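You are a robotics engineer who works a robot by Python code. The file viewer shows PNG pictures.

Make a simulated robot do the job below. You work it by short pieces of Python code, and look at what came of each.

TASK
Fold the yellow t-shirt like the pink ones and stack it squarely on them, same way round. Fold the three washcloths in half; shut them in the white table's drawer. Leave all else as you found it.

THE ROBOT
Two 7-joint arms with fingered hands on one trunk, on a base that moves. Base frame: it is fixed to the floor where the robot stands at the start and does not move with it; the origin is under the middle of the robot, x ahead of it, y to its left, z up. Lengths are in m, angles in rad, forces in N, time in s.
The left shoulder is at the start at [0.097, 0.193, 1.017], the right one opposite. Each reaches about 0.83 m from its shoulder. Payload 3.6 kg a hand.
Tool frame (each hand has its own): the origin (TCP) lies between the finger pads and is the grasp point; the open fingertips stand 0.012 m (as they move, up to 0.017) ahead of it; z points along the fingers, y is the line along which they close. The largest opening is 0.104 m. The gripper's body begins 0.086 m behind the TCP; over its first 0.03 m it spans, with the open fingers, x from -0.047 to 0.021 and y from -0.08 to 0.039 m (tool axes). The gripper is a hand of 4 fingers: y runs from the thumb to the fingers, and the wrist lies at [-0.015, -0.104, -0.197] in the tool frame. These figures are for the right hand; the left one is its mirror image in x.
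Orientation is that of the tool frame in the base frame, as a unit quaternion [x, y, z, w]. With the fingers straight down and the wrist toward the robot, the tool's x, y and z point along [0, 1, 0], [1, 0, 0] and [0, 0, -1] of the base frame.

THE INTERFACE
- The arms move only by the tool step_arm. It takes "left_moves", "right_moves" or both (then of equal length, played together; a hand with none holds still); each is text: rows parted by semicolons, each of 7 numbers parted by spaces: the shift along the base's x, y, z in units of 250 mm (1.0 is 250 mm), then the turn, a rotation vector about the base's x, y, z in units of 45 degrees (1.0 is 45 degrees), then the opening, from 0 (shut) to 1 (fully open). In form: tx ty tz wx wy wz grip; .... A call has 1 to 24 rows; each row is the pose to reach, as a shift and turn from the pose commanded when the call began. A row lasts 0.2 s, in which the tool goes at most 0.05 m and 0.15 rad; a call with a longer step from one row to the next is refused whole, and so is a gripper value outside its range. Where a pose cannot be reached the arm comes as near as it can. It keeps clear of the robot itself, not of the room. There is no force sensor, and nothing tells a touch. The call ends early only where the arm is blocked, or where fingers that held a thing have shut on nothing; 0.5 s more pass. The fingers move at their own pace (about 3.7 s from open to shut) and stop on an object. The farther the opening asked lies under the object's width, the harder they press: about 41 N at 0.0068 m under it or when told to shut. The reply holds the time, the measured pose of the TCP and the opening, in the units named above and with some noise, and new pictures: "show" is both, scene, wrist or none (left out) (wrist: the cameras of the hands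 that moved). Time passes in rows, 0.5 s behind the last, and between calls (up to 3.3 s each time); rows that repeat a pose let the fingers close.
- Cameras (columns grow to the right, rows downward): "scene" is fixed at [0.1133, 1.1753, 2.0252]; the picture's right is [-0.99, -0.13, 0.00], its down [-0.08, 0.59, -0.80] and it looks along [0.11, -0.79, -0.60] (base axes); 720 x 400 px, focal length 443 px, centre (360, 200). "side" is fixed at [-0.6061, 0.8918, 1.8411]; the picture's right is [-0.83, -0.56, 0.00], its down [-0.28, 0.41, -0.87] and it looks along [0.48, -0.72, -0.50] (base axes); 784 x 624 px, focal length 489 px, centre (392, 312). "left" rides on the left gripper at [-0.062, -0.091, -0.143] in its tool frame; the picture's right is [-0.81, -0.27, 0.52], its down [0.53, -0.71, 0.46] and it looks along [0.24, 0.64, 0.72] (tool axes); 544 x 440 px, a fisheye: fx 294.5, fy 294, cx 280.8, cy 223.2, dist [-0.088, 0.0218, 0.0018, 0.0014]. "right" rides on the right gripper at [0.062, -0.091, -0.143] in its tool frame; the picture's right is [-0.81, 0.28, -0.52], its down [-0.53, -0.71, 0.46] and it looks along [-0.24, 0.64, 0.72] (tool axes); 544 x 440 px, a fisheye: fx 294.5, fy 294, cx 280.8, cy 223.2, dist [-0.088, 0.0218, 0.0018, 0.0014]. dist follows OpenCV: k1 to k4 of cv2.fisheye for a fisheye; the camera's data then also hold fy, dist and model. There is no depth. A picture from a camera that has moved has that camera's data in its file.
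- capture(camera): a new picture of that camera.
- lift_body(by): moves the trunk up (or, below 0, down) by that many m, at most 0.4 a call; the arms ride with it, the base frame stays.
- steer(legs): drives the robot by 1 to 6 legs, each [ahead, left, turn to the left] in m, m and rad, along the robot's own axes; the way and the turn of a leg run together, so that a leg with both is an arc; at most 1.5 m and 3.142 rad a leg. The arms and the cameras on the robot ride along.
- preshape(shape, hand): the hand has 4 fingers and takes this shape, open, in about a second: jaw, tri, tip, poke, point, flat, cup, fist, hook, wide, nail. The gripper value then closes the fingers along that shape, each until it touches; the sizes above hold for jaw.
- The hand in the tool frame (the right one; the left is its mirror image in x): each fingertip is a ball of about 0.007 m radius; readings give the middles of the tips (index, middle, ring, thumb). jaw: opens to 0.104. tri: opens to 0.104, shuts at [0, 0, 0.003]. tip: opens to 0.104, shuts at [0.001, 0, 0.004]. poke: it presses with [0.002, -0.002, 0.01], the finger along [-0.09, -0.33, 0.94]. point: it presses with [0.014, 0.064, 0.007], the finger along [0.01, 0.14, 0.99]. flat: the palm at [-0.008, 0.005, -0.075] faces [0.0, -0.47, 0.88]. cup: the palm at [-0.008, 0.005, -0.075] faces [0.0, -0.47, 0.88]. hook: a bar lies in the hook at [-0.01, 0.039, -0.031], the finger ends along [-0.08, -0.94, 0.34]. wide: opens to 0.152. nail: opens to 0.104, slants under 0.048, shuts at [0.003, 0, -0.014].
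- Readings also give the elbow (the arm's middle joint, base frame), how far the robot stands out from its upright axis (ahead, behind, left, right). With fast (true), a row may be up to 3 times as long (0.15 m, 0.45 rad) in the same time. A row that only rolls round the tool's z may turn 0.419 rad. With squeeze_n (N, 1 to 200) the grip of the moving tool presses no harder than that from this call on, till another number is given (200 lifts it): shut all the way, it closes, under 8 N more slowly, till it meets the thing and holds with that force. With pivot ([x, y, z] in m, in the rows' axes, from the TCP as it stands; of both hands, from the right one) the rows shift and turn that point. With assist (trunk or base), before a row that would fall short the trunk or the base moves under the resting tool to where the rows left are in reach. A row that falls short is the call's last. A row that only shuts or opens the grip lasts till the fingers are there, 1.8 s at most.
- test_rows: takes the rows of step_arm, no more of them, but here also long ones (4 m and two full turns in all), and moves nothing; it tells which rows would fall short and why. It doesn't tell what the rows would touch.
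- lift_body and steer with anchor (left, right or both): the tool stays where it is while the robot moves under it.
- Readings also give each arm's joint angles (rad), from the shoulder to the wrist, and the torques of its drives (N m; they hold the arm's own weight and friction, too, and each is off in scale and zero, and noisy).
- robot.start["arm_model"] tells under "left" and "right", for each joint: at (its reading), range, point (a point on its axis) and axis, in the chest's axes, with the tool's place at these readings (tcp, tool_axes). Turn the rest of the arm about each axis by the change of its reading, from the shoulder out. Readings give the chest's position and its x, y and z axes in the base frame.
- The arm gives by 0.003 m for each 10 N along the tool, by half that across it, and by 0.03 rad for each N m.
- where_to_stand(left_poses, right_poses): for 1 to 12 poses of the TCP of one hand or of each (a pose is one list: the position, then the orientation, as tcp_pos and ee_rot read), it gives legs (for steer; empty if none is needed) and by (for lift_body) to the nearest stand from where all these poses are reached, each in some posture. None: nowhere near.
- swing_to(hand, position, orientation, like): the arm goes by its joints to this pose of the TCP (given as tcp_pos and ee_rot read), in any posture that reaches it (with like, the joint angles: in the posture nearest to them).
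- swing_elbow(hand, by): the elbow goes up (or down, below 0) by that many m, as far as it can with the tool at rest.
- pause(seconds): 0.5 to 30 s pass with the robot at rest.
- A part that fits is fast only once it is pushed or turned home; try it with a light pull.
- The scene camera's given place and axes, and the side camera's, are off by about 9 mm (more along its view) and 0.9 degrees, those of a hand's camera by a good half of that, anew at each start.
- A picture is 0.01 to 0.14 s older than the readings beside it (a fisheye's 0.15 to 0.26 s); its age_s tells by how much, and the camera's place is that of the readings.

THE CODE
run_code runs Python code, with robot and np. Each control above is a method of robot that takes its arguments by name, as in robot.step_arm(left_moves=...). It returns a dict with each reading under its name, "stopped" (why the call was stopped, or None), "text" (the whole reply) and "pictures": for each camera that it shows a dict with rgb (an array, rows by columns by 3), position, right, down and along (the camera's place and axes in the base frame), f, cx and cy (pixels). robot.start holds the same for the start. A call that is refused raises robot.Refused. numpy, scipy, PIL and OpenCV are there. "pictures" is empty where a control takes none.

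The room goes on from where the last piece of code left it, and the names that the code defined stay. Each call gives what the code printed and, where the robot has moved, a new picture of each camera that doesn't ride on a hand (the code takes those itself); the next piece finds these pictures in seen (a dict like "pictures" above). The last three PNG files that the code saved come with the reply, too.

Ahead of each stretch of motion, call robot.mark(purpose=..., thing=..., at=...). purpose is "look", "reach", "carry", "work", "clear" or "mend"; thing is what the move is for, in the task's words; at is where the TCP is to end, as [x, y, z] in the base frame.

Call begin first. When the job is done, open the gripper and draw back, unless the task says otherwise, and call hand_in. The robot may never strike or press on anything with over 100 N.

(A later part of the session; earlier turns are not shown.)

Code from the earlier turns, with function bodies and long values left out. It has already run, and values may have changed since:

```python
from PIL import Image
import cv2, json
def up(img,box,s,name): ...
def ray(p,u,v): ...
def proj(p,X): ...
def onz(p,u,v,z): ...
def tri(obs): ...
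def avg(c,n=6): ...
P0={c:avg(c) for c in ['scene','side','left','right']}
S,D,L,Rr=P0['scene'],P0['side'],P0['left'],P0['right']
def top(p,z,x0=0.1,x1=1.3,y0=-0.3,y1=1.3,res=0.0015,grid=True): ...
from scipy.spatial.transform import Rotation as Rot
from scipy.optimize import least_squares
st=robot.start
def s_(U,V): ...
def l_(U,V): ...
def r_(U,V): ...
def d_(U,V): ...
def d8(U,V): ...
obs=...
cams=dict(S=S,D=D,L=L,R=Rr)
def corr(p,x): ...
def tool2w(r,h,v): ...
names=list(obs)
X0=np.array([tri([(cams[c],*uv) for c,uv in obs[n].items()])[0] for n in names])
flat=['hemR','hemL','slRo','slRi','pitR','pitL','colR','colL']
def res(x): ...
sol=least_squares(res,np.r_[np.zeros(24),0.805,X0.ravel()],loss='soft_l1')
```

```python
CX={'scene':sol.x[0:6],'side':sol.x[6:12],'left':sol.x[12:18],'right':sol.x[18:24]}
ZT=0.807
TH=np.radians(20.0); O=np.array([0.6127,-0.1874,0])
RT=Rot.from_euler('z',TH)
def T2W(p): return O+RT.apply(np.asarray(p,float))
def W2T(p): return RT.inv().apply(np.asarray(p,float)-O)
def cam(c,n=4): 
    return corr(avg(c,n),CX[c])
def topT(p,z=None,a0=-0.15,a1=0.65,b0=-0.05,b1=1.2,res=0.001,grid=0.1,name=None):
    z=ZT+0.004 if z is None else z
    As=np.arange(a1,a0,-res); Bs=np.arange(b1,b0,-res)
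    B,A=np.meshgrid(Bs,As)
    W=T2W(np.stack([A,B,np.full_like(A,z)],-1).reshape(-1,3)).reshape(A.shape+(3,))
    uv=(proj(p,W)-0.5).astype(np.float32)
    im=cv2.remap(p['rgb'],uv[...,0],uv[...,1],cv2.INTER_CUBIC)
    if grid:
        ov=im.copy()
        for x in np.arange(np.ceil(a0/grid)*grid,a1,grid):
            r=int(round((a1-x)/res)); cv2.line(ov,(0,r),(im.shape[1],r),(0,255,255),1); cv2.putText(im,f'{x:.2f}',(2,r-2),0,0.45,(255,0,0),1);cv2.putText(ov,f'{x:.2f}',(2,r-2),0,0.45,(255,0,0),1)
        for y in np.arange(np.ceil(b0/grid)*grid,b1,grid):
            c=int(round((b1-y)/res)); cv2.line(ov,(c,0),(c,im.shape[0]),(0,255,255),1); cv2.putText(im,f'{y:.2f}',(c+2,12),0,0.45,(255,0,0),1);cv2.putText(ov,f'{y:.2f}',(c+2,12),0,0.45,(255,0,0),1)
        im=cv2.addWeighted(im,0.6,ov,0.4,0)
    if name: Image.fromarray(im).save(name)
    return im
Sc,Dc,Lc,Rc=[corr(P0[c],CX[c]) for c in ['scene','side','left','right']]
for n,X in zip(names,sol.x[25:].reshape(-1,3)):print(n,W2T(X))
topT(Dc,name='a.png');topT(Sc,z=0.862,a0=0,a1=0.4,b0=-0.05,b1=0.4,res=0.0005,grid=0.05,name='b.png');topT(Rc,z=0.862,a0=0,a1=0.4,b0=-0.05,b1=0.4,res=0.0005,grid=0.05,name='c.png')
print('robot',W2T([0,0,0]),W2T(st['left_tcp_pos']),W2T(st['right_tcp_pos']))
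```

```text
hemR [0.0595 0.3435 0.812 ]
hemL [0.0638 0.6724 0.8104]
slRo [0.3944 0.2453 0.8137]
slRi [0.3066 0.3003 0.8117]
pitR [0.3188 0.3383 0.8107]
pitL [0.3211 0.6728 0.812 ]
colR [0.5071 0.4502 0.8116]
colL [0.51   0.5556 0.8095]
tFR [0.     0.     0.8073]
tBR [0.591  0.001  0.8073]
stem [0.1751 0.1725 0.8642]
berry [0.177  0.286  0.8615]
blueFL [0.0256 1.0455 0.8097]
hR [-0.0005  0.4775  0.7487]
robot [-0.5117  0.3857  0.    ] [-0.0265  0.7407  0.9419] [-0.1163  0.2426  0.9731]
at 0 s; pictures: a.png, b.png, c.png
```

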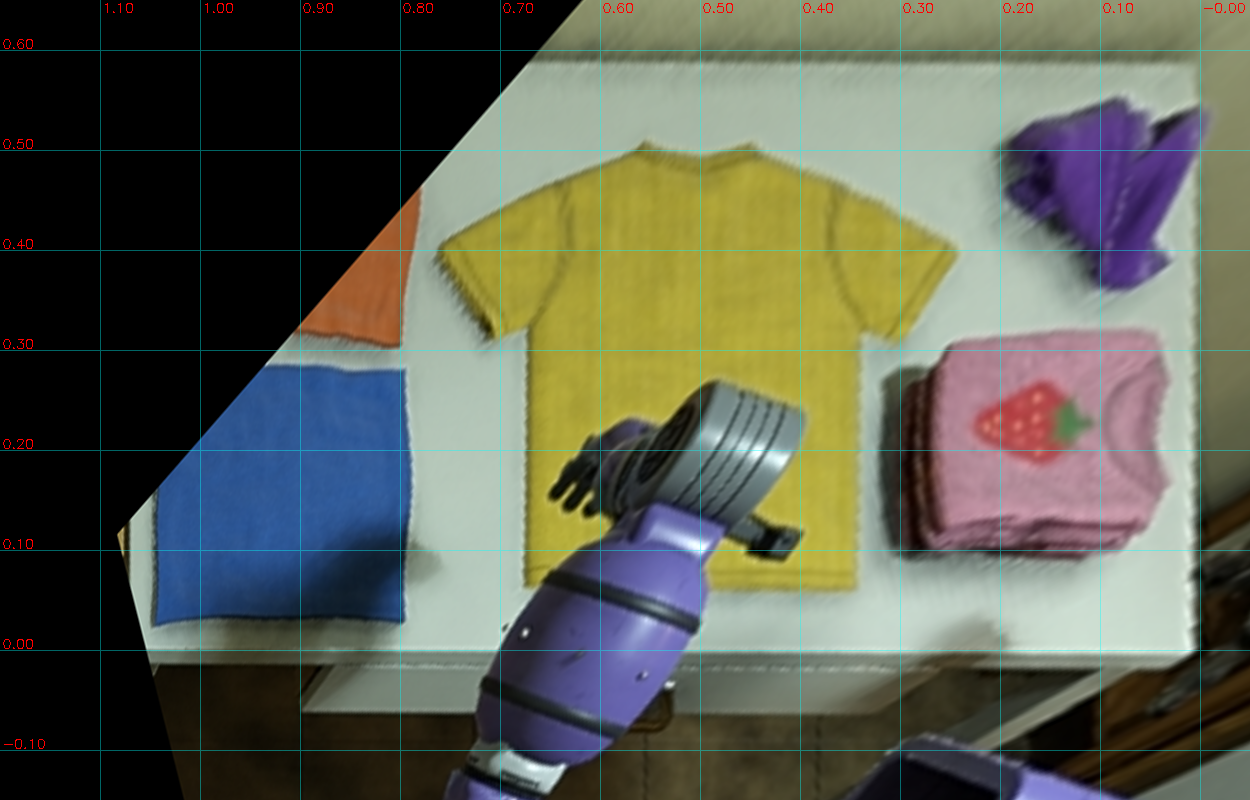

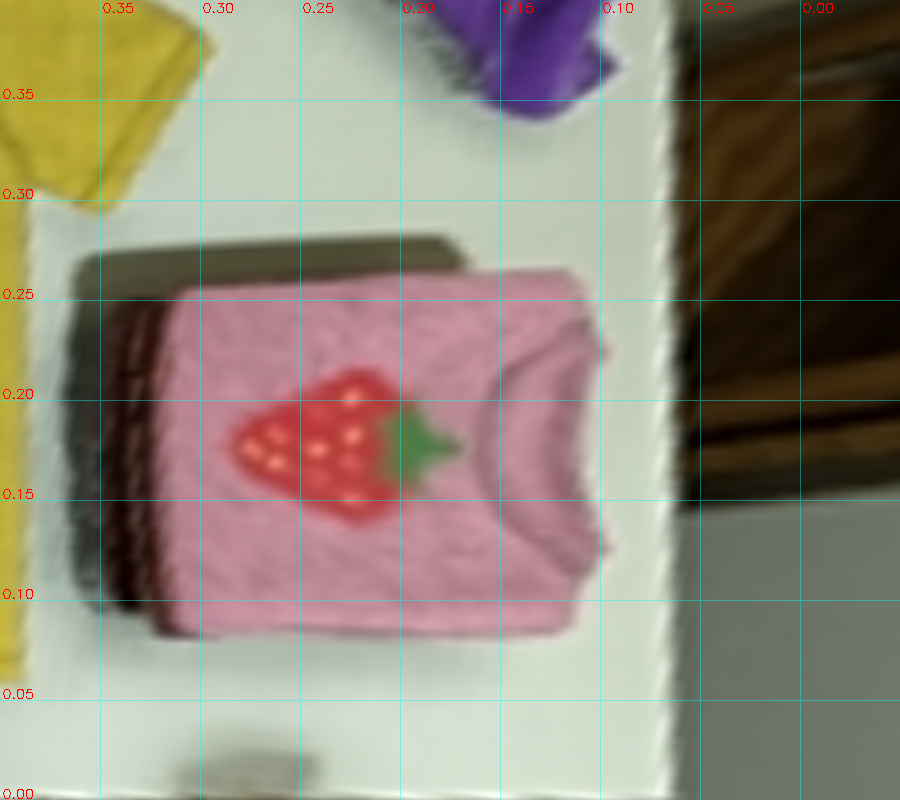

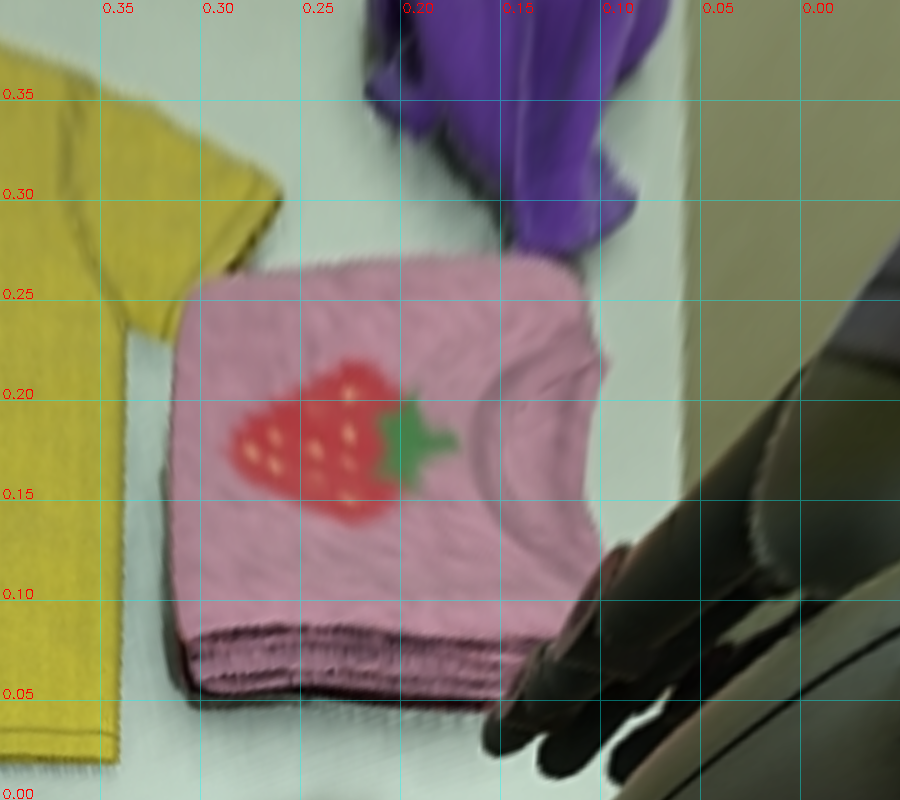

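```python
AM=st['arm_model']
def fk(h,q):
    m=AM[h]; Rm=np.eye(3); t=np.zeros(3); pts=[];axs=[]
    for i in range(7):
        p=np.array(m['point'][i]); ax=np.array(m['axis'][i]); ax=ax/np.linalg.norm(ax)
        pts.append(Rm@p+t); axs.append(Rm@ax)
        Ri=Rot.from_rotvec(ax*(q[i]-m['at'][i])).as_matrix()
        t=Rm@(p-Ri@p)+t; Rm=Rm@Ri
    return Rm@np.array(m['tcp'])+t, Rm@np.array(m['tool_axes']).T, np.array(pts), np.array(axs)
DOWN=Rot.from_matrix(np.array([[0,1,0],[1,0,0],[0,0,-1]]).T)
def ori(yaw,pitch=0,roll=0):
    # table-frame orientation: yaw (deg) of tool y from +a; pitch>0 leans the fingertips toward tool +y; roll about tool y
    return Rot.from_euler('z',yaw,degrees=True)*DOWN*Rot.from_euler('x',-pitch,degrees=True)*Rot.from_euler('y',roll,degrees=True)
def ik(h,p,Rm,q0,it=80):
    lo,hi=np.array(AM[h]['range']).T; q=np.array(q0,float)
    for k in range(it):
        x,Rx,pts,axs=fk(h,q)
        e=np.r_[p-x,0.3*Rot.from_matrix(Rm@Rx.T).as_rotvec()]
        if np.linalg.norm(e)<3e-4 and k>5:break
        J=np.vstack([np.cross(axs,x-pts).T,0.3*axs.T])
        Ji=J.T@np.linalg.inv(J@J.T+1e-4*np.eye(6))
        g=-0.05*((q-(lo+hi)/2)/((hi-lo)/2))**5
        dq=Ji@e+(np.eye(7)-Ji@J)@g
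        dq*=min(1,0.3/np.abs(dq).max()); q=np.clip(q+dq,lo+0.02,hi-0.02)
    return q,np.linalg.norm(e),pts
def chestT(a,b,hd,cp=(0.0813,0,1.0289),ca=None):
    ca=np.array(st['chest axes']).T if ca is None else ca
    Rz=Rot.from_euler('z',hd,degrees=True).as_matrix()
    return np.array([a,b,0])+Rz@np.array(cp),Rz@ca
def evalp(h,poses,stand,q0=None):
    c,Rc_=chestT(*stand); q=np.array(AM[h]['at']) if q0 is None else q0; out=[]
    for p,o in poses:
        q,e,pts=ik(h,Rc_.T@(np.array(p)-c),Rc_.T@o.as_matrix(),q)
        out.append((round(e,3),q.round(2),(c+Rc_@pts[3]).round(2)))
    return out
print(ori(0,20).apply([0,0,1]),ori(90).apply([0,1,0]))
z=0.818
for stand in [(-0.3,0.45,0),(-0.26,0.45,0)]:
    print(stand)
    for h,poses in [('right',[((0.385,0.27,z),ori(75)),((0.385,0.42,z+0.13),ori(80)),((0.385,0.565,z+.01),ori(85)),((0.08,0.65,z),ori(90)),((0.08,0.54,z),ori(90)),((0.48,0.44,z),ori(25)),((0.08,0.44,z),ori(25))]),
                    ('left',[((0.08,0.365,z),ori(-90)),((0.08,0.47,z),ori(-90)),((0.385,0.74,z),ori(-75)),((0.385,0.45,z),ori(-85)),((0.48,0.57,z),ori(-25)),((0.08,0.57,z),ori(-25))])]:
        for o in evalp(h,poses,stand): print(h,o)
def pw(p,o): return list(T2W(p))+list((RT*o).as_quat())
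print(robot.where_to_stand(left_poses=[pw((0.08,0.365,z),ori(-90)),pw((0.08,0.47,z),ori(-90)),pw((0.385,0.74,z),ori(-75)),pw((0.385,0.45,z),ori(-85)),pw((0.48,0.57,z),ori(-25))],right_poses=[pw((0.385,0.27,z),ori(75)),pw((0.385,0.565,z),ori(85)),pw((0.08,0.65,z),ori(90)),pw((0.48,0.44,z),ori(25))]))
```

```text
[ 0.342   0.     -0.9397] [0. 1. 0.]
(-0.3, 0.45, 0)
right (np.float64(0.458), array([ 2.17,  0.25, -1.01,  0.2 , -1.47,  1.48, -2.98]), array([0.1 , 0.2 , 1.01]))
right (np.float64(0.395), array([ 2.3 ,  0.09, -0.96,  0.46, -1.54,  1.55, -2.98]), array([0.1 , 0.29, 1.09]))
right (np.float64(0.396), array([ 2.1 , -0.14, -1.05,  0.46, -1.58,  1.29, -2.98]), array([0.09, 0.36, 1.02]))
right (np.float64(0.0), array([ 2.05,  0.08, -1.42,  1.82, -1.79,  1.1 , -2.98]), array([0.11, 0.26, 0.97]))
right (np.float64(0.016), array([ 2.21,  0.46, -1.57,  2.11, -1.64,  0.93, -2.98]), array([0.09, 0.15, 1.01]))
right (np.float64(0.1), array([ 2.2 , -0.02, -1.52,  0.4 , -1.6 ,  0.92, -2.98]), array([0.1 , 0.32, 1.02]))
right (np.float64(0.028), array([ 2.29,  0.61, -1.65,  2.49, -2.21,  1.48, -1.58]), array([0.07, 0.1 , 1.04]))
left (np.float64(0.06), array([-0.79,  2.55,  1.42,  2.13,  1.56, -0.79,  0.11]), array([0.07, 0.79, 1.05]))
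left (np.float64(0.0), array([-0.76,  2.31,  1.38,  2.28,  1.73, -0.81, -0.19]), array([0.03, 0.85, 1.05]))
left (np.float64(0.104), array([-0.93,  2.55,  1.62,  0.3 ,  2.17, -1.53, -1.51]), array([0.07, 0.79, 1.02]))
left (np.float64(0.215), array([-0.91,  2.55,  1.53,  0.87,  2.14, -1.16, -1.  ]), array([0.07, 0.79, 1.02]))
left (np.float64(0.175), array([-0.89,  2.55,  1.46,  0.8 ,  1.66, -0.88,  0.01]), array([0.07, 0.79, 1.02]))
left (np.float64(0.103), array([-0.4 ,  2.02,  1.01,  2.49,  0.96, -1.09,  1.3 ]), array([-0.06,  0.91,  1.08]))
(-0.26, 0.45, 0)
right (np.float64(0.357), array([ 1.96,  0.51, -0.89,  0.89, -1.55,  1.5 , -2.98]), array([0.12, 0.13, 0.96]))
right (np.float64(0.293), array([ 2.23,  0.19, -0.93,  0.76, -1.55,  1.58, -2.98]), array([0.15, 0.22, 1.04]))
right (np.float64(0.376), array([ 2.17, -0.24, -1.02,  0.24, -1.56,  1.31, -2.98]), array([0.13, 0.36, 1.02]))
right (np.float64(0.0), array([ 1.94,  0.05, -1.35,  1.95, -1.93,  1.24, -2.87]), array([0.14, 0.27, 0.94]))
right (np.float64(0.0), array([ 1.93,  0.42, -1.31,  2.25, -1.82,  1.21, -2.93]), array([0.12, 0.16, 0.94]))
right (np.float64(0.0), array([ 2.09,  0.18, -1.27,  0.88, -2.  ,  1.07, -2.89]), array([0.15, 0.23, 0.99]))
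right (np.float64(0.084), array([ 2.28,  0.56, -1.63,  2.49, -2.21,  1.59, -1.45]), array([0.12, 0.12, 1.03]))
left (np.float64(0.06), array([-0.78,  2.55,  1.43,  2.27,  1.44, -0.8 ,  0.3 ]), array([0.11, 0.79, 1.05]))
left (np.float64(0.0), array([-0.73,  2.29,  1.36,  2.42,  1.62, -0.79, -0.03]), array([0.06, 0.86, 1.05]))
left (np.float64(0.0), array([-0.87,  2.38,  1.44,  0.84,  2.29, -1.33, -1.33]), array([0.08, 0.84, 1.03]))
left (np.float64(0.149), array([-0.89,  2.55,  1.5 ,  1.08,  2.11, -1.09, -0.9 ]), array([0.11, 0.79, 1.02]))
left (np.float64(0.089), array([-0.85,  2.55,  1.4 ,  1.04,  1.59, -0.85,  0.17]), array([0.11, 0.79, 1.03]))
left (np.float64(0.189), array([-0.38,  1.85,  1.01,  2.49,  0.96, -1.18,  1.28]), array([-0.06,  0.94,  1.06]))
{'stopped': None, 'text': 'legs: [[0.375, 0.3, 0.0], [0.0, 0.0, 0.262]]\nby: 0.2', 'legs': [[0.375, 0.3, 0.0], [0.0, 0.0, 0.262]], 'by': 0.2, 'pictures': {}}
at 0 s; pictures: scene, side
```

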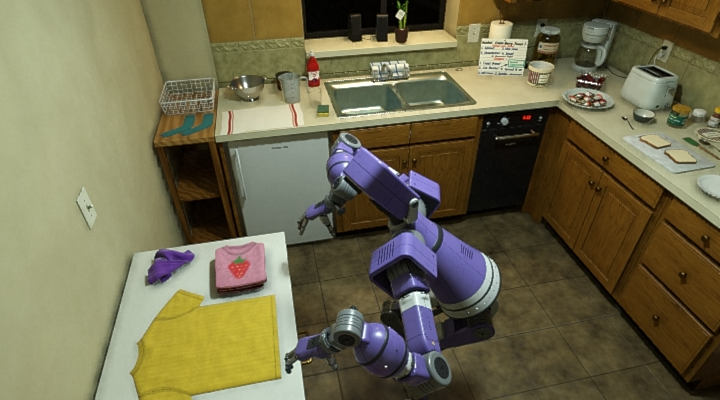

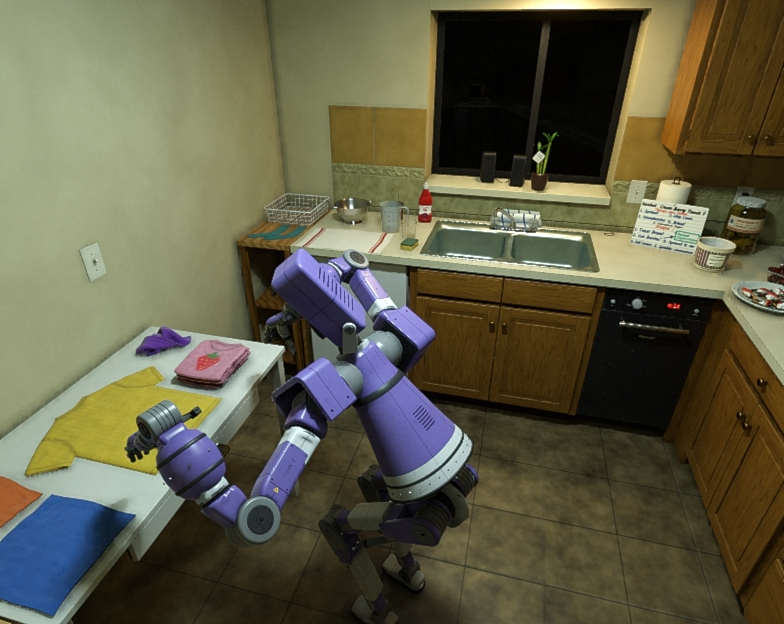

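```python
def rodr(ax,t):
    K=np.array([[0,-ax[2],ax[1]],[ax[2],0,-ax[0]],[-ax[1],ax[0],0]]);return np.eye(3)+np.sin(t)*K+(1-np.cos(t))*K@K
AMn={h:dict(P=np.array(AM[h]['point']),A=np.array(AM[h]['axis'])/np.linalg.norm(AM[h]['axis'],axis=1)[:,None],at=np.array(AM[h]['at']),tcp=np.array(AM[h]['tcp']),R=Rot.from_matrix(np.array(AM[h]['tool_axes']).T).as_matrix(),lo=np.array(AM[h]['range'])[:,0],hi=np.array(AM[h]['range'])[:,1]) for h in AM}
def fk(h,q):
    m=AMn[h]; Rm=np.eye(3); t=np.zeros(3); pts=np.zeros((7,3));axs=np.zeros((7,3))
    for i in range(7):
        p=m['P'][i]; ax=m['A'][i]
        pts[i]=Rm@p+t; axs[i]=Rm@ax
        Ri=rodr(ax,q[i]-m['at'][i]); t=Rm@(p-Ri@p)+t; Rm=Rm@Ri
    return Rm@m['tcp']+t, Rm@m['R'], pts, axs
def ik(h,p,Rm,q0,it=60):
    m=AMn[h];lo,hi=m['lo']+0.03,m['hi']-0.03; q=np.clip(np.array(q0,float),lo,hi)
    for k in range(it):
        x,Rx,pts,axs=fk(h,q)
        e=np.r_[p-x,0.3*Rot.from_matrix(Rm@Rx.T).as_rotvec()]
        if np.linalg.norm(e)<3e-4:break
        J=np.vstack([np.cross(axs,x-pts).T,0.3*axs.T]); act=np.ones(7)
        for _ in range(3):
            Ja=J*act; dq=Ja.T@np.linalg.solve(Ja@Ja.T+3e-4*np.eye(6),e)
            bad=((q<=lo+1e-6)&(dq<0))|((q>=hi-1e-6)&(dq>0))
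            if not bad.any():break
            act[bad]=0
        dq*=min(1,0.3/max(np.abs(dq).max(),1e-9)); q=np.clip(q+dq,lo,hi)
    return q,np.linalg.norm(e),pts
rng=np.random.default_rng(0)
def allsol(h,p,o,stand,n=40,**kw):
    c,Rc_=chestT(*stand,**kw); m=AMn[h]; B={}
    for i in range(n):
        q,e,pts=ik(h,Rc_.T@(np.array(p)-c),Rc_.T@o.as_matrix(),rng.uniform(m['lo'],m['hi']),40)
        if e<1e-3:
            el=c+Rc_@pts[3]; key=(int(q[2]>0),int(q[5]>0)); mg=np.minimum(q-m['lo'],m['hi']-q).min()
            if el[2]>0.93 and (key not in B or mg>B[key][0]): B[key]=(round(float(mg),2),q.round(2),el.round(2))
    return B
stand=(-0.28,0.48,0)
PS={'right':[((0.385,0.27,z),ori(70)),((0.385,0.565,z+.01),ori(75)),((0.08,0.65,z),ori(90)),((0.08,0.54,z),ori(90)),((0.48,0.44,z),ori(25)),((0.08,0.44,z),ori(25))],
    'left':[((0.08,0.365,z),ori(-90)),((0.08,0.47,z),ori(-90)),((0.385,0.74,z),ori(-70)),((0.385,0.45,z),ori(-75)),((0.48,0.57,z),ori(-25)),((0.08,0.57,z),ori(-25))]}
for h in PS:
    for p,o in PS[h]:
        print(h,p)
        for k,v in sorted(allsol(h,p,o,stand,60).items()):print('   ',k,*v)
```

```text
right (0.385, 0.27, 0.818)
    (0, 0) 0.76 [ 2.16  0.68 -1.45  0.96  2.03 -1.24 -1.02] [0.08 0.11 1.01]
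    (0, 1) 0.75 [ 2.22  0.68 -1.58  0.96 -1.02  1.2   2.1 ] [0.08 0.11 1.02]
    (1, 0) 0.25 [ 2.5  -0.15  2.23  0.96 -1.56 -1.48 -1.97] [0.12 0.31 1.09]
    (1, 1) 0.25 [ 2.49 -0.15  2.21  0.96  1.6   1.5   1.17] [0.12 0.31 1.08]
right (0.385, 0.565, 0.828)
    (0, 0) 0.43 [ 2.36  0.03 -1.92  0.73  2.38 -0.96 -0.82] [0.13 0.31 1.05]
    (0, 1) 0.45 [ 2.19  0.05 -1.45  0.73 -1.27  1.12  2.43] [0.13 0.3  1.01]
    (1, 0) 0.07 [ 1.87 -0.33  0.03  0.73  0.4  -1.6  -0.94] [0.1  0.39 0.94]
    (1, 1) 0.04 [ 1.87 -0.36  0.11  0.73 -2.82  1.61  2.17] [0.1  0.39 0.94]
right (0.08, 0.65, 0.818)
    (0, 0) 0.54 [ 2.11  0.18 -1.48  1.98  1.35 -1.05  0.25] [0.13 0.26 0.99]
    (0, 1) 0.03 [ 2.93 -0.07 -2.21  1.98 -0.79  0.14  2.95] [0.06 0.33 1.21]
right (0.08, 0.54, 0.818)
    (0, 0) 0.27 [ 2.3   0.56 -1.66  2.24  1.51 -0.85  0.14] [0.1  0.15 1.04]
    (0, 1) 0.03 [ 2.94  0.29 -2.31  2.24 -1.06  0.18  2.97] [0.06 0.22 1.2 ]
right (0.48, 0.44, 0.818)
    (0, 0) 0.58 [ 2.17  0.18 -1.45  0.72  1.38 -0.97  0.12] [0.13 0.26 1.01]
    (1, 0) 0.14 [ 1.88 -0.26  0.25  0.72 -0.1  -1.32 -0.38] [0.11 0.36 0.94]
    (1, 1) 0.03 [ 2.5  -0.37  2.54  0.72  1.17  0.75  2.38] [0.11 0.39 1.08]
right (0.08, 0.44, 0.818)
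left (0.08, 0.365, 0.818)
    (0, 0) 0.39 [ 1.99  0.35 -1.36  2.12  1.34 -1.16  0.18] [0.11 0.75 0.95]
    (0, 1) 0.03 [ 1.95  0.34 -1.32  2.12 -1.82  1.2  -2.97] [0.11 0.75 0.94]
left (0.08, 0.47, 0.818)
    (0, 0) 0.2 [ 2.02  0.73 -1.37  2.32  1.51 -1.08 -0.  ] [0.07 0.86 0.97]
    (0, 1) 0.05 [ 2.91  0.51 -2.33  2.32 -1.13  0.28  2.9 ] [0.05 0.81 1.18]
    (1, 0) 0.17 [-0.97  2.4   1.62  2.32  1.55 -0.96  0.  ] [0.07 0.86 1.01]
left (0.385, 0.74, 0.818)
    (0, 0) 0.69 [ 2.17  0.7  -1.47  0.84  2.08 -1.32 -1.16] [0.07 0.85 1.01]
    (0, 1) 0.73 [ 2.24  0.7  -1.63  0.84 -0.94  1.27  1.95] [0.07 0.85 1.02]
    (1, 0) 0.25 [ 2.26 -0.1   1.69  0.84 -1.07 -1.76 -1.92] [0.13 0.67 1.03]
    (1, 1) 0.34 [ 2.38 -0.06  1.99  0.84  1.77  1.63  1.18] [0.13 0.68 1.06]
left (0.385, 0.45, 0.818)
    (0, 0) 0.62 [ 2.22  0.21 -1.58  0.88  2.01 -1.06 -0.75] [0.13 0.71 1.02]
    (0, 1) 0.47 [ 1.9   0.07 -0.73  0.88 -1.93  1.44  2.4 ] [0.12 0.68 0.94]
left (0.48, 0.57, 0.818)
    (0, 0) 0.7 [ 2.2   0.3  -1.52  0.79  1.49 -0.94  0.07] [0.12 0.74 1.01]
    (0, 1) 0.09 [ 1.85  0.02 -0.27  0.79 -2.7   1.34  2.91] [0.12 0.67 0.93]
    (1, 0) 0.2 [ 1.85 -0.2   0.29  0.79 -0.07 -1.38 -0.47] [0.11 0.62 0.93]
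    (1, 1) 0.06 [ 2.5  -0.34  2.42  0.79  1.35  0.81  2.21] [0.11 0.59 1.08]
left (0.08, 0.57, 0.818)
at 0 s; pictures: none, as the robot has not moved
```

```python
QN=np.array([2.15,0.4,-1.5,1.5,1.5,-1.0,0.0])
def best(h,p,o,stand,**kw):
    c,Rc_=chestT(*stand,**kw); m=AMn[h]; out=None
    for q3 in (-1.1,-1.5,-1.9):
      for q1 in (1.9,2.4):
        q0=QN.copy();q0[2]=q3;q0[0]=q1
        q,e,pts=ik(h,Rc_.T@(np.array(p)-c),Rc_.T@o.as_matrix(),q0)
        mg=np.minimum(q-m['lo'],m['hi']-q).min()-100*max(e-1e-3,0); el=c+Rc_@pts[3]
        if el[2]<0.95: mg-=1
        if out is None or mg>out[0]: out=(round(float(mg),2),q.round(2),el.round(2))
    return out
PS={'left':[((0.385,0.27,z),ori(-80)),((0.385,0.56,z+.01),ori(-90,30)),((0.385,0.74,z),ori(-75)),((0.385,0.45,z),ori(-80,-30)),((0.48,0.57,z),ori(-25)),((0.08,0.57,z),ori(-25,-30))],
    'right':[((0.08,0.365,z),ori(90)),((0.08,0.46,z),ori(90,-30)),((0.08,0.65,z),ori(90)),((0.08,0.55,z),ori(90,30)),((0.48,0.44,z),ori(25)),((0.08,0.44,z),ori(25,-30)),((0.27,0.5,z),ori(0)),((0.17,0.3,z+.06),ori(90,-30))]}
for stand in [(-0.28,0.45,-10),(-0.26,0.43,-5)]:
    print(stand)
    for h in PS:
        for p,o in PS[h]: print(h,np.round(p,2),*best(h,p,o,stand))
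print('waist',tri([(Dc,430,468),(Sc,478,290)]))
up(D['rgb'],(230,230,520,624),2.6,'a.png')
for x in np.arange(-0.3,0.41,0.1): print(round(x,1),[proj(Dc,[x,0,zz]).round() for zz in (0.4,0.7,0.8,0.9,1.3)])
```

```text
(-0.28, 0.45, -10)
left [0.38 0.27 0.82] 0.45 [ 2.21  0.05 -1.57  0.65  1.98 -1.06 -0.73] [0.16 0.56 1.02]
left [0.38 0.56 0.83] 0.45 [ 1.89  0.78 -1.12  0.87  2.42 -1.39 -1.48] [0.11 0.78 0.95]
left [0.38 0.74 0.82] 0.62 [ 2.21  0.99 -1.56  0.87  2.18 -1.38 -1.31] [0.08 0.83 1.02]
left [0.38 0.45 0.82] 0.59 [ 2.35  0.21 -1.83  0.74  1.91 -1.42 -0.72] [0.16 0.6  1.05]
left [0.48 0.57 0.82] 0.91 [ 2.01  0.68 -1.16  1.1   1.23 -1.1   0.12] [0.13 0.75 0.97]
left [0.08 0.57 0.82] 0.03 [ 1.99  1.13 -1.22  2.48  1.52 -1.68  1.07] [0.05 0.86 0.99]
right [0.08 0.36 0.82] 0.27 [ 1.94  0.8  -1.27  2.25  1.7  -1.16 -0.36] [-0.02  0.    0.96]
right [0.08 0.46 0.82] 0.53 [ 2.26  0.13 -1.53  1.95  1.62 -1.47  0.08] [0.09 0.18 1.03]
right [0.08 0.65 0.82] 0.28 [ 2.23 -0.12 -1.59  1.73  1.5  -0.91  0.13] [0.1  0.26 1.02]
right [0.08 0.55 0.82] 0.39 [ 2.07  0.48 -1.7   2.13  1.59 -0.32 -0.25] [0.04 0.08 0.97]
right [0.48 0.44 0.82] -2.02 [ 2.21 -0.21 -1.6   0.4   1.6  -0.89 -0.01] [0.08 0.33 1.01]
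right [0.08 0.44 0.82] 0.47 [ 2.38  0.25 -1.64  2.04  1.59 -1.42  1.18] [0.07 0.14 1.07]
right [0.27 0.5  0.82] 0.44 [ 2.17  0.04 -1.52  1.64  0.89 -1.52  1.42] [0.09 0.2  1.  ]
right [0.17 0.3  0.88] 0.5 [ 2.44  0.53 -1.59  1.81  1.84 -1.51 -0.46] [0.03 0.06 1.08]
(-0.26, 0.43, -5)
left [0.38 0.27 0.82] 0.43 [ 2.22  0.03 -1.58  0.76  1.96 -1.04 -0.68] [0.16 0.57 1.02]
left [0.38 0.56 0.83] 0.36 [ 1.95  0.74 -1.26  0.89  2.5  -1.37 -1.51] [0.11 0.78 0.96]
left [0.38 0.74 0.82] 0.61 [ 2.2   0.93 -1.54  0.88  2.17 -1.4  -1.32] [0.08 0.83 1.01]
left [0.38 0.45 0.82] 0.57 [ 2.36  0.17 -1.82  0.82  1.9  -1.41 -0.69] [0.16 0.61 1.05]
left [0.48 0.57 0.82] 0.91 [ 2.02  0.62 -1.18  1.13  1.23 -1.1   0.11] [0.13 0.75 0.97]
left [0.08 0.57 0.82] -0.4 [ 2.68  1.06 -1.98  2.48  1.62 -1.34  1.03] [0.04 0.86 1.09]
right [0.08 0.36 0.82] 0.13 [ 1.94  0.89 -1.27  2.39  1.64 -1.12 -0.21] [ 0.01 -0.01  0.96]
right [0.08 0.46 0.82] 0.48 [ 2.27  0.16 -1.54  2.04  1.61 -1.47  0.22] [0.13 0.18 1.03]
right [0.08 0.65 0.82] 0.32 [ 2.21 -0.09 -1.57  1.8   1.39 -0.95  0.28] [0.13 0.26 1.01]
right [0.08 0.55 0.82] 0.27 [ 2.06  0.53 -1.71  2.24  1.12 -0.32  0.23] [0.09 0.07 0.97]
right [0.48 0.44 0.82] 0.33 [ 2.26 -0.07 -1.72  0.58  1.63 -0.88  0.16] [0.13 0.25 1.03]
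right [0.08 0.44 0.82] 0.37 [ 2.56  0.26 -1.79  2.14  1.67 -1.26  1.32] [0.11 0.15 1.11]
right [0.27 0.5  0.82] 0.51 [ 2.31  0.1  -1.67  1.75  1.   -1.47  1.62] [0.13 0.2  1.04]
right [0.17 0.3  0.88] 0.5 [ 2.46  0.64 -1.58  1.96  1.84 -1.5  -0.33] [0.07 0.05 1.08]
waist (array([-0.1649,  0.0483,  0.8262]), [0.0039, 0.0039])
-0.3 [array([470., 578.]), array([479., 512.]), array([482., 487.]), array([486., 460.]), array([504., 325.])]
-0.2 [array([441., 561.]), array([447., 496.]), array([449., 471.]), array([451., 444.]), array([463., 313.])]
-0.1 [array([414., 545.]), array([417., 480.]), array([418., 455.]), array([419., 429.]), array([424., 301.])]
0.0 [array([389., 530.]), array([389., 465.]), array([389., 441.]), array([389., 415.]), array([389., 290.])]
0.1 [array([365., 515.]), array([363., 452.]), array([362., 428.]), array([361., 402.]), array([357., 280.])]
0.2 [array([342., 502.]), array([338., 439.]), array([337., 416.]), array([335., 390.]), array([327., 271.])]
0.3 [array([321., 489.]), array([315., 427.]), array([313., 404.]), array([311., 379.]), array([299., 262.])]
0.4 [array([301., 477.]), array([293., 416.]), array([291., 393.]), array([288., 369.]), array([274., 254.])]
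at 0 s; pictures: a.png
```

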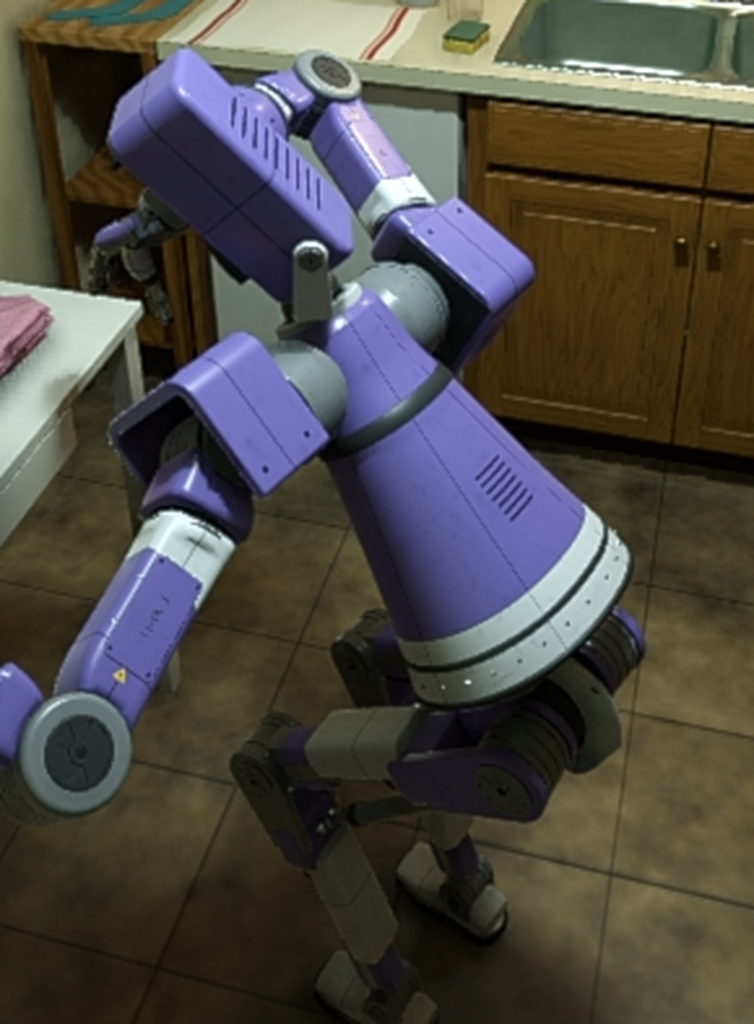

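```python
from scipy.interpolate import PchipInterpolator, CubicSpline
from scipy.spatial.transform import Slerp
cur=dict(robot.start); CMD={}; LOG=[]
def meas(h,r=None):
    r=cur if r is None else r
    return W2T(r[h+'_tcp_pos']),RT.inv()*Rot.from_quat(r[h+'_ee_rot'])
GR={'left':1.0,'right':1.0}
def sync(hs=('left','right')):
    for h in hs: CMD[h]=meas(h)
def ypr(o):
    e=(o*DOWN.inv()); y=o.apply([0,1,0]); 
    a=(DOWN.inv()*o)
    ang=(o*DOWN.inv()).as_euler('ZYX',degrees=True)
    return np.round([ang[0],-ang[1],ang[2]],1)
def rep(hs=('left','right')):
    print('t',cur['time'],'stopped',cur['stopped'])
    for h in hs:
        p,o=meas(h); print(h,p.round(4),'ypr',ypr(o),'err',((p-CMD[h][0])*1000).round(1),'w',cur[h+'_gripper_width'],'el',W2T(cur[h+'_elbow']).round(2),'q',np.round(cur[h+'_joint angles'],2))
def base():
    x,y,hd=cur['robot x, y, heading']; return W2T([x,y,0])[:2],np.degrees(hd-TH)
def upd(r):
    global cur
    cur={**cur,**r}; LOG.append({k:v for k,v in cur.items() if k!='pictures'}); return r
sync()
STAND=(-0.25,0.45,-8)
def pre(p,o,stand):
    # table pose wanted after the base has gone to stand -> table pose now
    b,hd=base(); Rn=Rot.from_euler('z',hd-stand[2],degrees=True)
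    return np.r_[b,0]+Rn.apply(np.array(p)-np.array([stand[0],stand[1],0])),Rn*o
tR=((0.07,0.38,0.95),ori(85)); tL=((0.35,0.33,0.97),ori(-75))
for h,t in (('right',tR),('left',tL)):
    b=best(h,*t,STAND); print(h,b,pre(*t,STAND)[0])
    q0=np.array(cur[h+'_joint angles']); c,Rc_=chestT(*base()[0],base()[1])
    for s in np.linspace(0,1,7):
        x,Rx,pts,_=fk(h,q0+(b[1]-q0)*s); print('   ',(c+Rc_@x).round(2),(c+Rc_@pts[3]).round(2))
robot.mark(purpose='reach',thing='yellow t-shirt',at=list(T2W(pre(*tR,STAND)[0])))
p,o=pre(*tR,STAND)
try:
    r=upd(robot.swing_to(hand='right',position=list(T2W(p)),orientation=list((RT*o).as_quat()),like=list(best('right',*tR,STAND)[1]))); sync(); rep(); print(r['text'])
except robot.Refused as e: print(e)
```

```text
right (0.17, array([ 2.65,  0.87, -1.51,  2.34,  2.13, -1.01, -0.15]), array([-0.01,  0.  ,  1.11])) [-0.2128  0.2491  0.95  ]
    [-0.12  0.24  0.97] [-0.28 -0.02  1.15]
    [-0.23  0.34  0.97] [-0.29 -0.04  1.15]
    [-0.27  0.42  1.07] [-0.31 -0.05  1.14]
    [-0.2   0.42  1.17] [-0.32 -0.07  1.13]
    [-0.1   0.37  1.16] [-0.34 -0.08  1.13]
    [-0.09  0.3   1.04] [-0.35 -0.09  1.12]
    [-0.21  0.25  0.95] [-0.37 -0.11  1.11]
left (0.63, array([ 2.34,  0.32, -1.25,  1.23,  1.71, -1.31, -0.23]), array([0.18, 0.66, 1.06])) [0.0504 0.1412 0.97  ]
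    [-0.02  0.74  0.94] [-0.32  0.83  0.94]
    [0.01 0.7  0.87] [-0.3   0.81  0.87]
    [0.05 0.59 0.84] [-0.24  0.75  0.83]
    [0.09 0.44 0.85] [-0.16  0.69  0.82]
    [0.08 0.3  0.9 ] [-0.09  0.61  0.87]
    [0.05 0.19 0.94] [-0.05  0.55  0.95]
    [0.05 0.14 0.97] [-0.05  0.5   1.06]
t 4.8 stopped None
left [-0.0265  0.7406  0.9419] ypr [-19.8  -0.   -0.2] err [0. 0. 0.] w 0.1037 el [-0.33  0.84  0.94] q [-0.14  1.13  1.55  2.02  1.56 -1.69  0.01]
right [-0.213   0.2492  0.95  ] ypr [72.7  0.2  0.1] err [0. 0. 0.] w 0.1039 el [-0.37 -0.11  1.1 ] q [ 2.57  0.87 -1.43  2.34  2.09 -1.05 -0.12]
time: 4.8
left_tcp_pos: [0.3345, 0.4995, 0.9419]
left_ee_rot: [0.706, 0.708, -0.001, 0.001]
left_gripper_width: 0.1037
left_shape: jaw
left_fingertips: [[-0.0056, 0.0579, 0.003], [0.0114, 0.0591, 0.0036], [0.0276, 0.0601, 0.0003], [-0.0003, -0.0592, 0.0019]]
left_joint angles: [-0.143, 1.126, 1.548, 2.019, 1.562, -1.686, 0.009]
left_joint torques: [1.7, 8.39, 7.02, 0.64, 0.01, 0.43, -0.02]
left_elbow: [0.021, 0.487, 0.941]
right_tcp_pos: [0.3273, -0.0261, 0.95]
right_ee_rot: [-0.024, 1.0, 0.002, -0.001]
right_gripper_width: 0.1039
right_shape: jaw
right_fingertips: [[0.0058, 0.0582, 0.0025], [-0.0117, 0.0592, 0.0039], [-0.0285, 0.0589, 0.0008], [-0.0002, -0.0592, 0.0016]]
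right_joint angles: [2.569, 0.871, -1.431, 2.339, 2.094, -1.052, -0.119]
right_joint torques: [6.02, -0.82, 4.35, -3.19, 0.24, 0.47, 0.04]
right_elbow: [0.305, -0.413, 1.098]
trunk travel left (down, up): [-0.244, 0.292]
robot x, y, heading: [0.001, -0.0003, -0.003]
stands out: [0.41, 0.29, 0.57, 0.48]
chest position: [0.0813, -0.0001, 1.0291]
chest axes: [[0.7982, 0.0, -0.6024], [0.0, 1.0, 0.0001], [0.6024, -0.0001, 0.7982]]
at 5 s; pictures: scene, side
```

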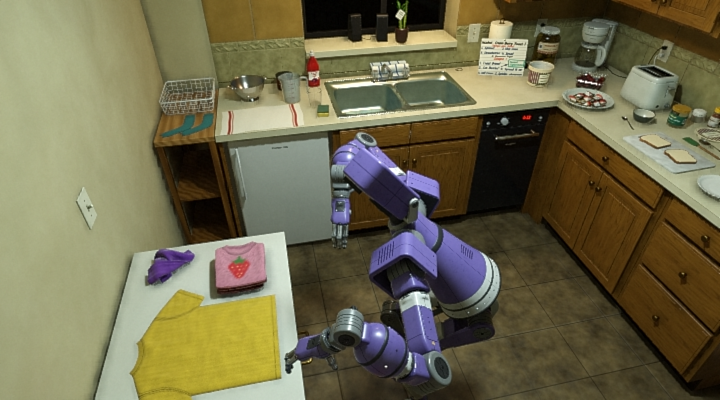

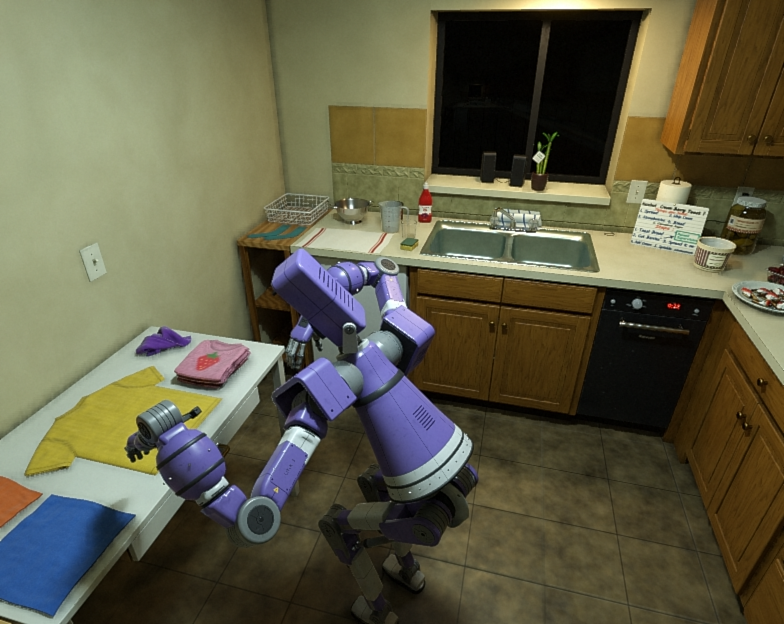

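```python
tL=((0.32,0.35,1.03),ori(-75))
b=best('left',*tL,STAND);p,o=pre(*tL,STAND);print(b,p)
q0=np.array(cur['left_joint angles']); c,Rc_=chestT(*base()[0],base()[1])
for s in np.linspace(0,1,7):
    x,Rx,pts,_=fk('left',q0+(b[1]-q0)*s); print('   ',(c+Rc_@x).round(2),(c+Rc_@pts[3]).round(2))
VIEWS=[]
def snap(c,n=4):
    p=avg(c,n); p['st']={k:v for k,v in cur.items() if k!='pictures'}; VIEWS.append((c,p)); return corr(p,CX[c])
R1=snap('right')
robot.mark(purpose='reach',thing='yellow t-shirt',at=list(T2W(p)))
try:
    r=upd(robot.swing_to(hand='left',position=list(T2W(p)),orientation=list((RT*o).as_quat()),like=list(b[1]))); sync(); rep()
except robot.Refused as e: print(e)
L1=snap('left');S1=snap('scene');D1=snap('side')
up(L1['rgb'],(0,0,544,440),2,'a.png');up(R1['rgb'],(0,0,544,440),2,'b.png');up(D1['rgb'],(0,310,320,624),3.5,'c.png')
```

```text
(0.54, array([ 2.43,  0.37, -1.2 ,  1.3 ,  1.77, -1.42, -0.15]), array([0.17, 0.67, 1.09])) [0.0253 0.1671 1.03  ]
    [-0.02  0.74  0.94] [-0.32  0.83  0.94]
    [0.01 0.69 0.88] [-0.29  0.81  0.87]
    [0.05 0.59 0.86] [-0.23  0.75  0.83]
    [0.08 0.45 0.88] [-0.15  0.69  0.83]
    [0.07 0.32 0.94] [-0.08  0.62  0.88]
    [0.04 0.22 0.99] [-0.04  0.56  0.98]
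    [0.03 0.17 1.03] [-0.05  0.51  1.09]
t 9.9 stopped None
left [0.025  0.1673 1.0301] ypr [-87.2  -0.2  -0.2] err [0. 0. 0.] w 0.1037 el [-0.05  0.51  1.09] q [ 2.43  0.36 -1.19  1.29  1.76 -1.42 -0.16]
right [-0.2129  0.2492  0.95  ] ypr [72.7  0.2 -0. ] err [0. 0. 0.] w 0.1039 el [-0.37 -0.11  1.1 ] q [ 2.57  0.87 -1.43  2.34  2.09 -1.05 -0.12]
at 10 s; pictures: scene, side, a.png, b.png, c.png
```

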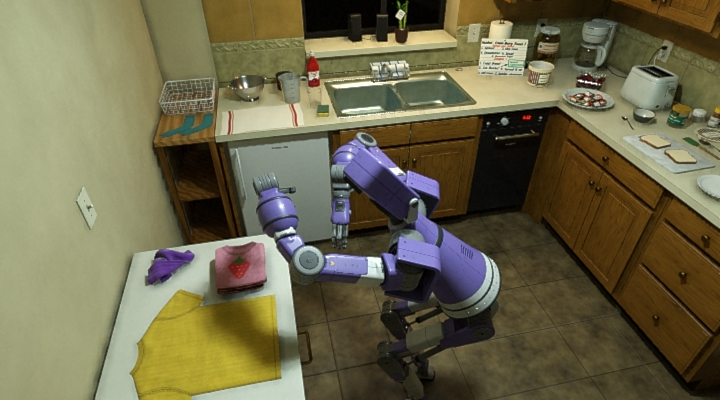

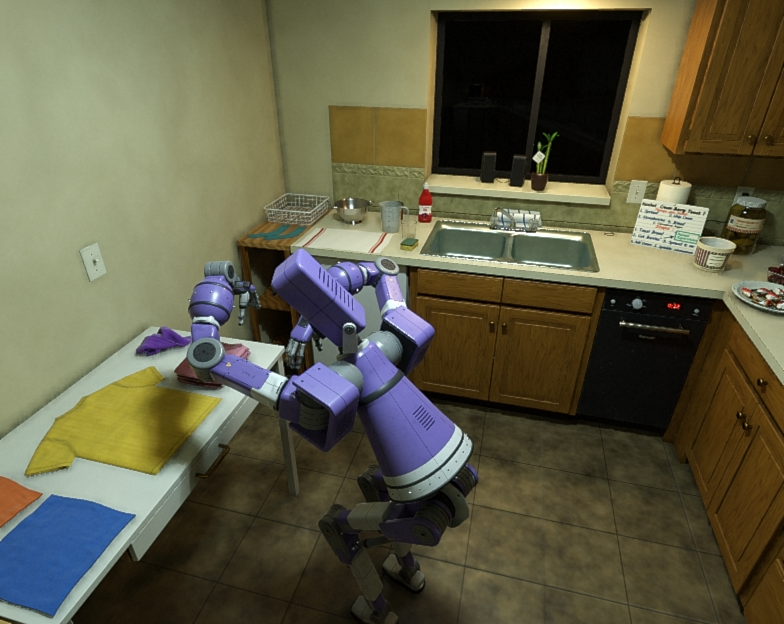

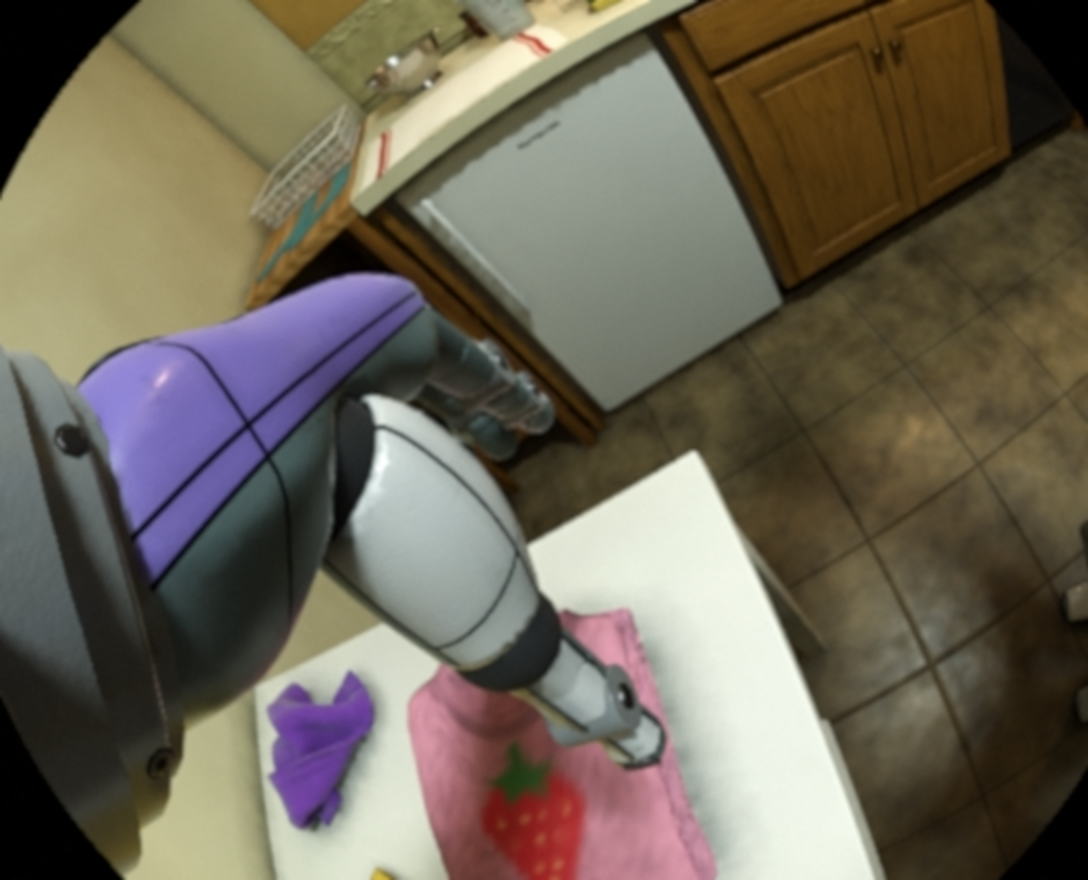

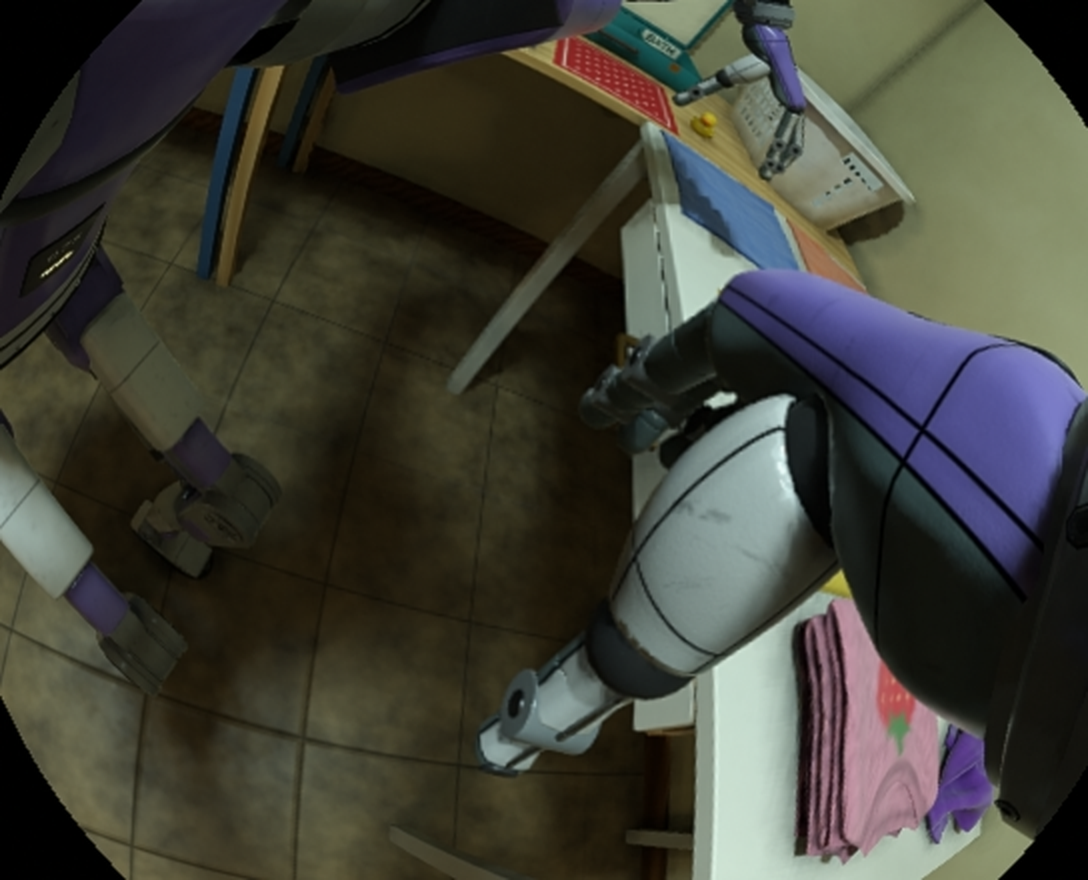

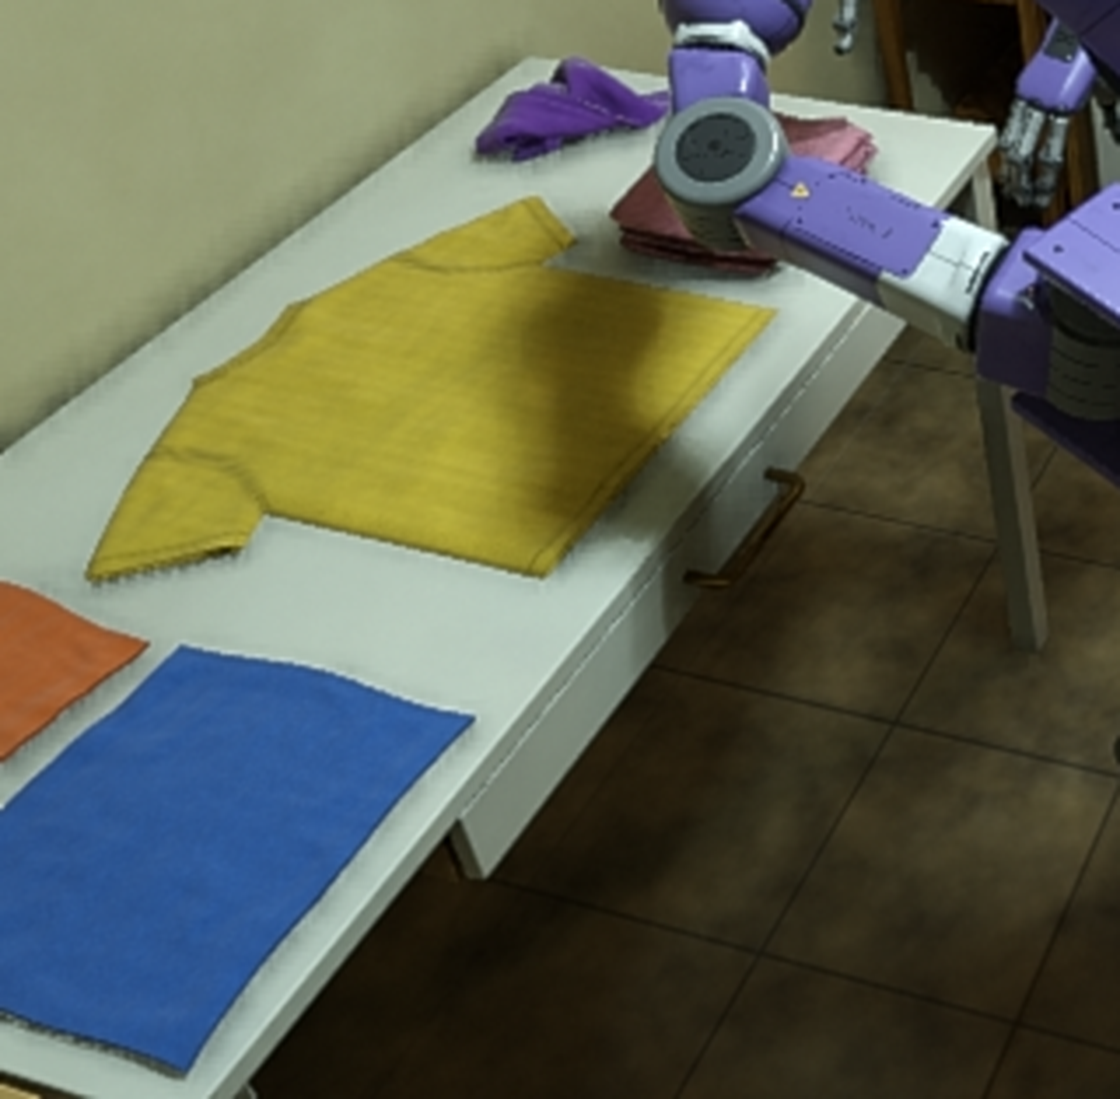

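```python
def leg_to(a,b,hd):
    p,h0=base(); d=Rot.from_euler('z',-h0,degrees=True).apply([a-p[0],b-p[1],0])[:2]; th=np.radians(hd-h0)
    if abs(th)>1e-4:
        V=np.array([[np.sin(th),-(1-np.cos(th))],[1-np.cos(th),np.sin(th)]])/th; d=np.linalg.solve(V,d)
    return [float(d[0]),float(d[1]),float(th)]
lg=leg_to(*STAND);print(lg)
robot.mark(purpose='reach',thing='yellow t-shirt',at=list(T2W(tR[0])))
r=upd(robot.steer(legs=[lg])); sync(); rep(); print(base(),cur['chest position'],cur['stands out'])
L2=snap('left');R2=snap('right')
up(L2['rgb'],(0,0,544,440),2,'a.png');up(R2['rgb'],(0,0,544,440),2,'b.png')
```

```text
[0.23761006947927302, 0.12673155937115835, 0.21243951023931953]
t 12.1 stopped None
left [0.3207 0.3546 1.0297] ypr [-74.8  -0.1  -0.2] err [0. 0. 0.] w 0.1037 el [0.17 0.68 1.09] q [ 2.43  0.36 -1.19  1.29  1.76 -1.42 -0.16]
right [0.0708 0.3834 0.9499] ypr [85.2  0.2 -0. ] err [0. 0. 0.] w 0.1039 el [-0.   0.   1.1] q [ 2.57  0.87 -1.43  2.34  2.09 -1.05 -0.12]
(array([-0.247 ,  0.4529]), np.float64(-7.624111625174218)) [0.3021, 0.1697, 1.029] [0.64, 0.29, 0.35, 0.48]
at 12 s; pictures: scene, side, a.png, b.png
```

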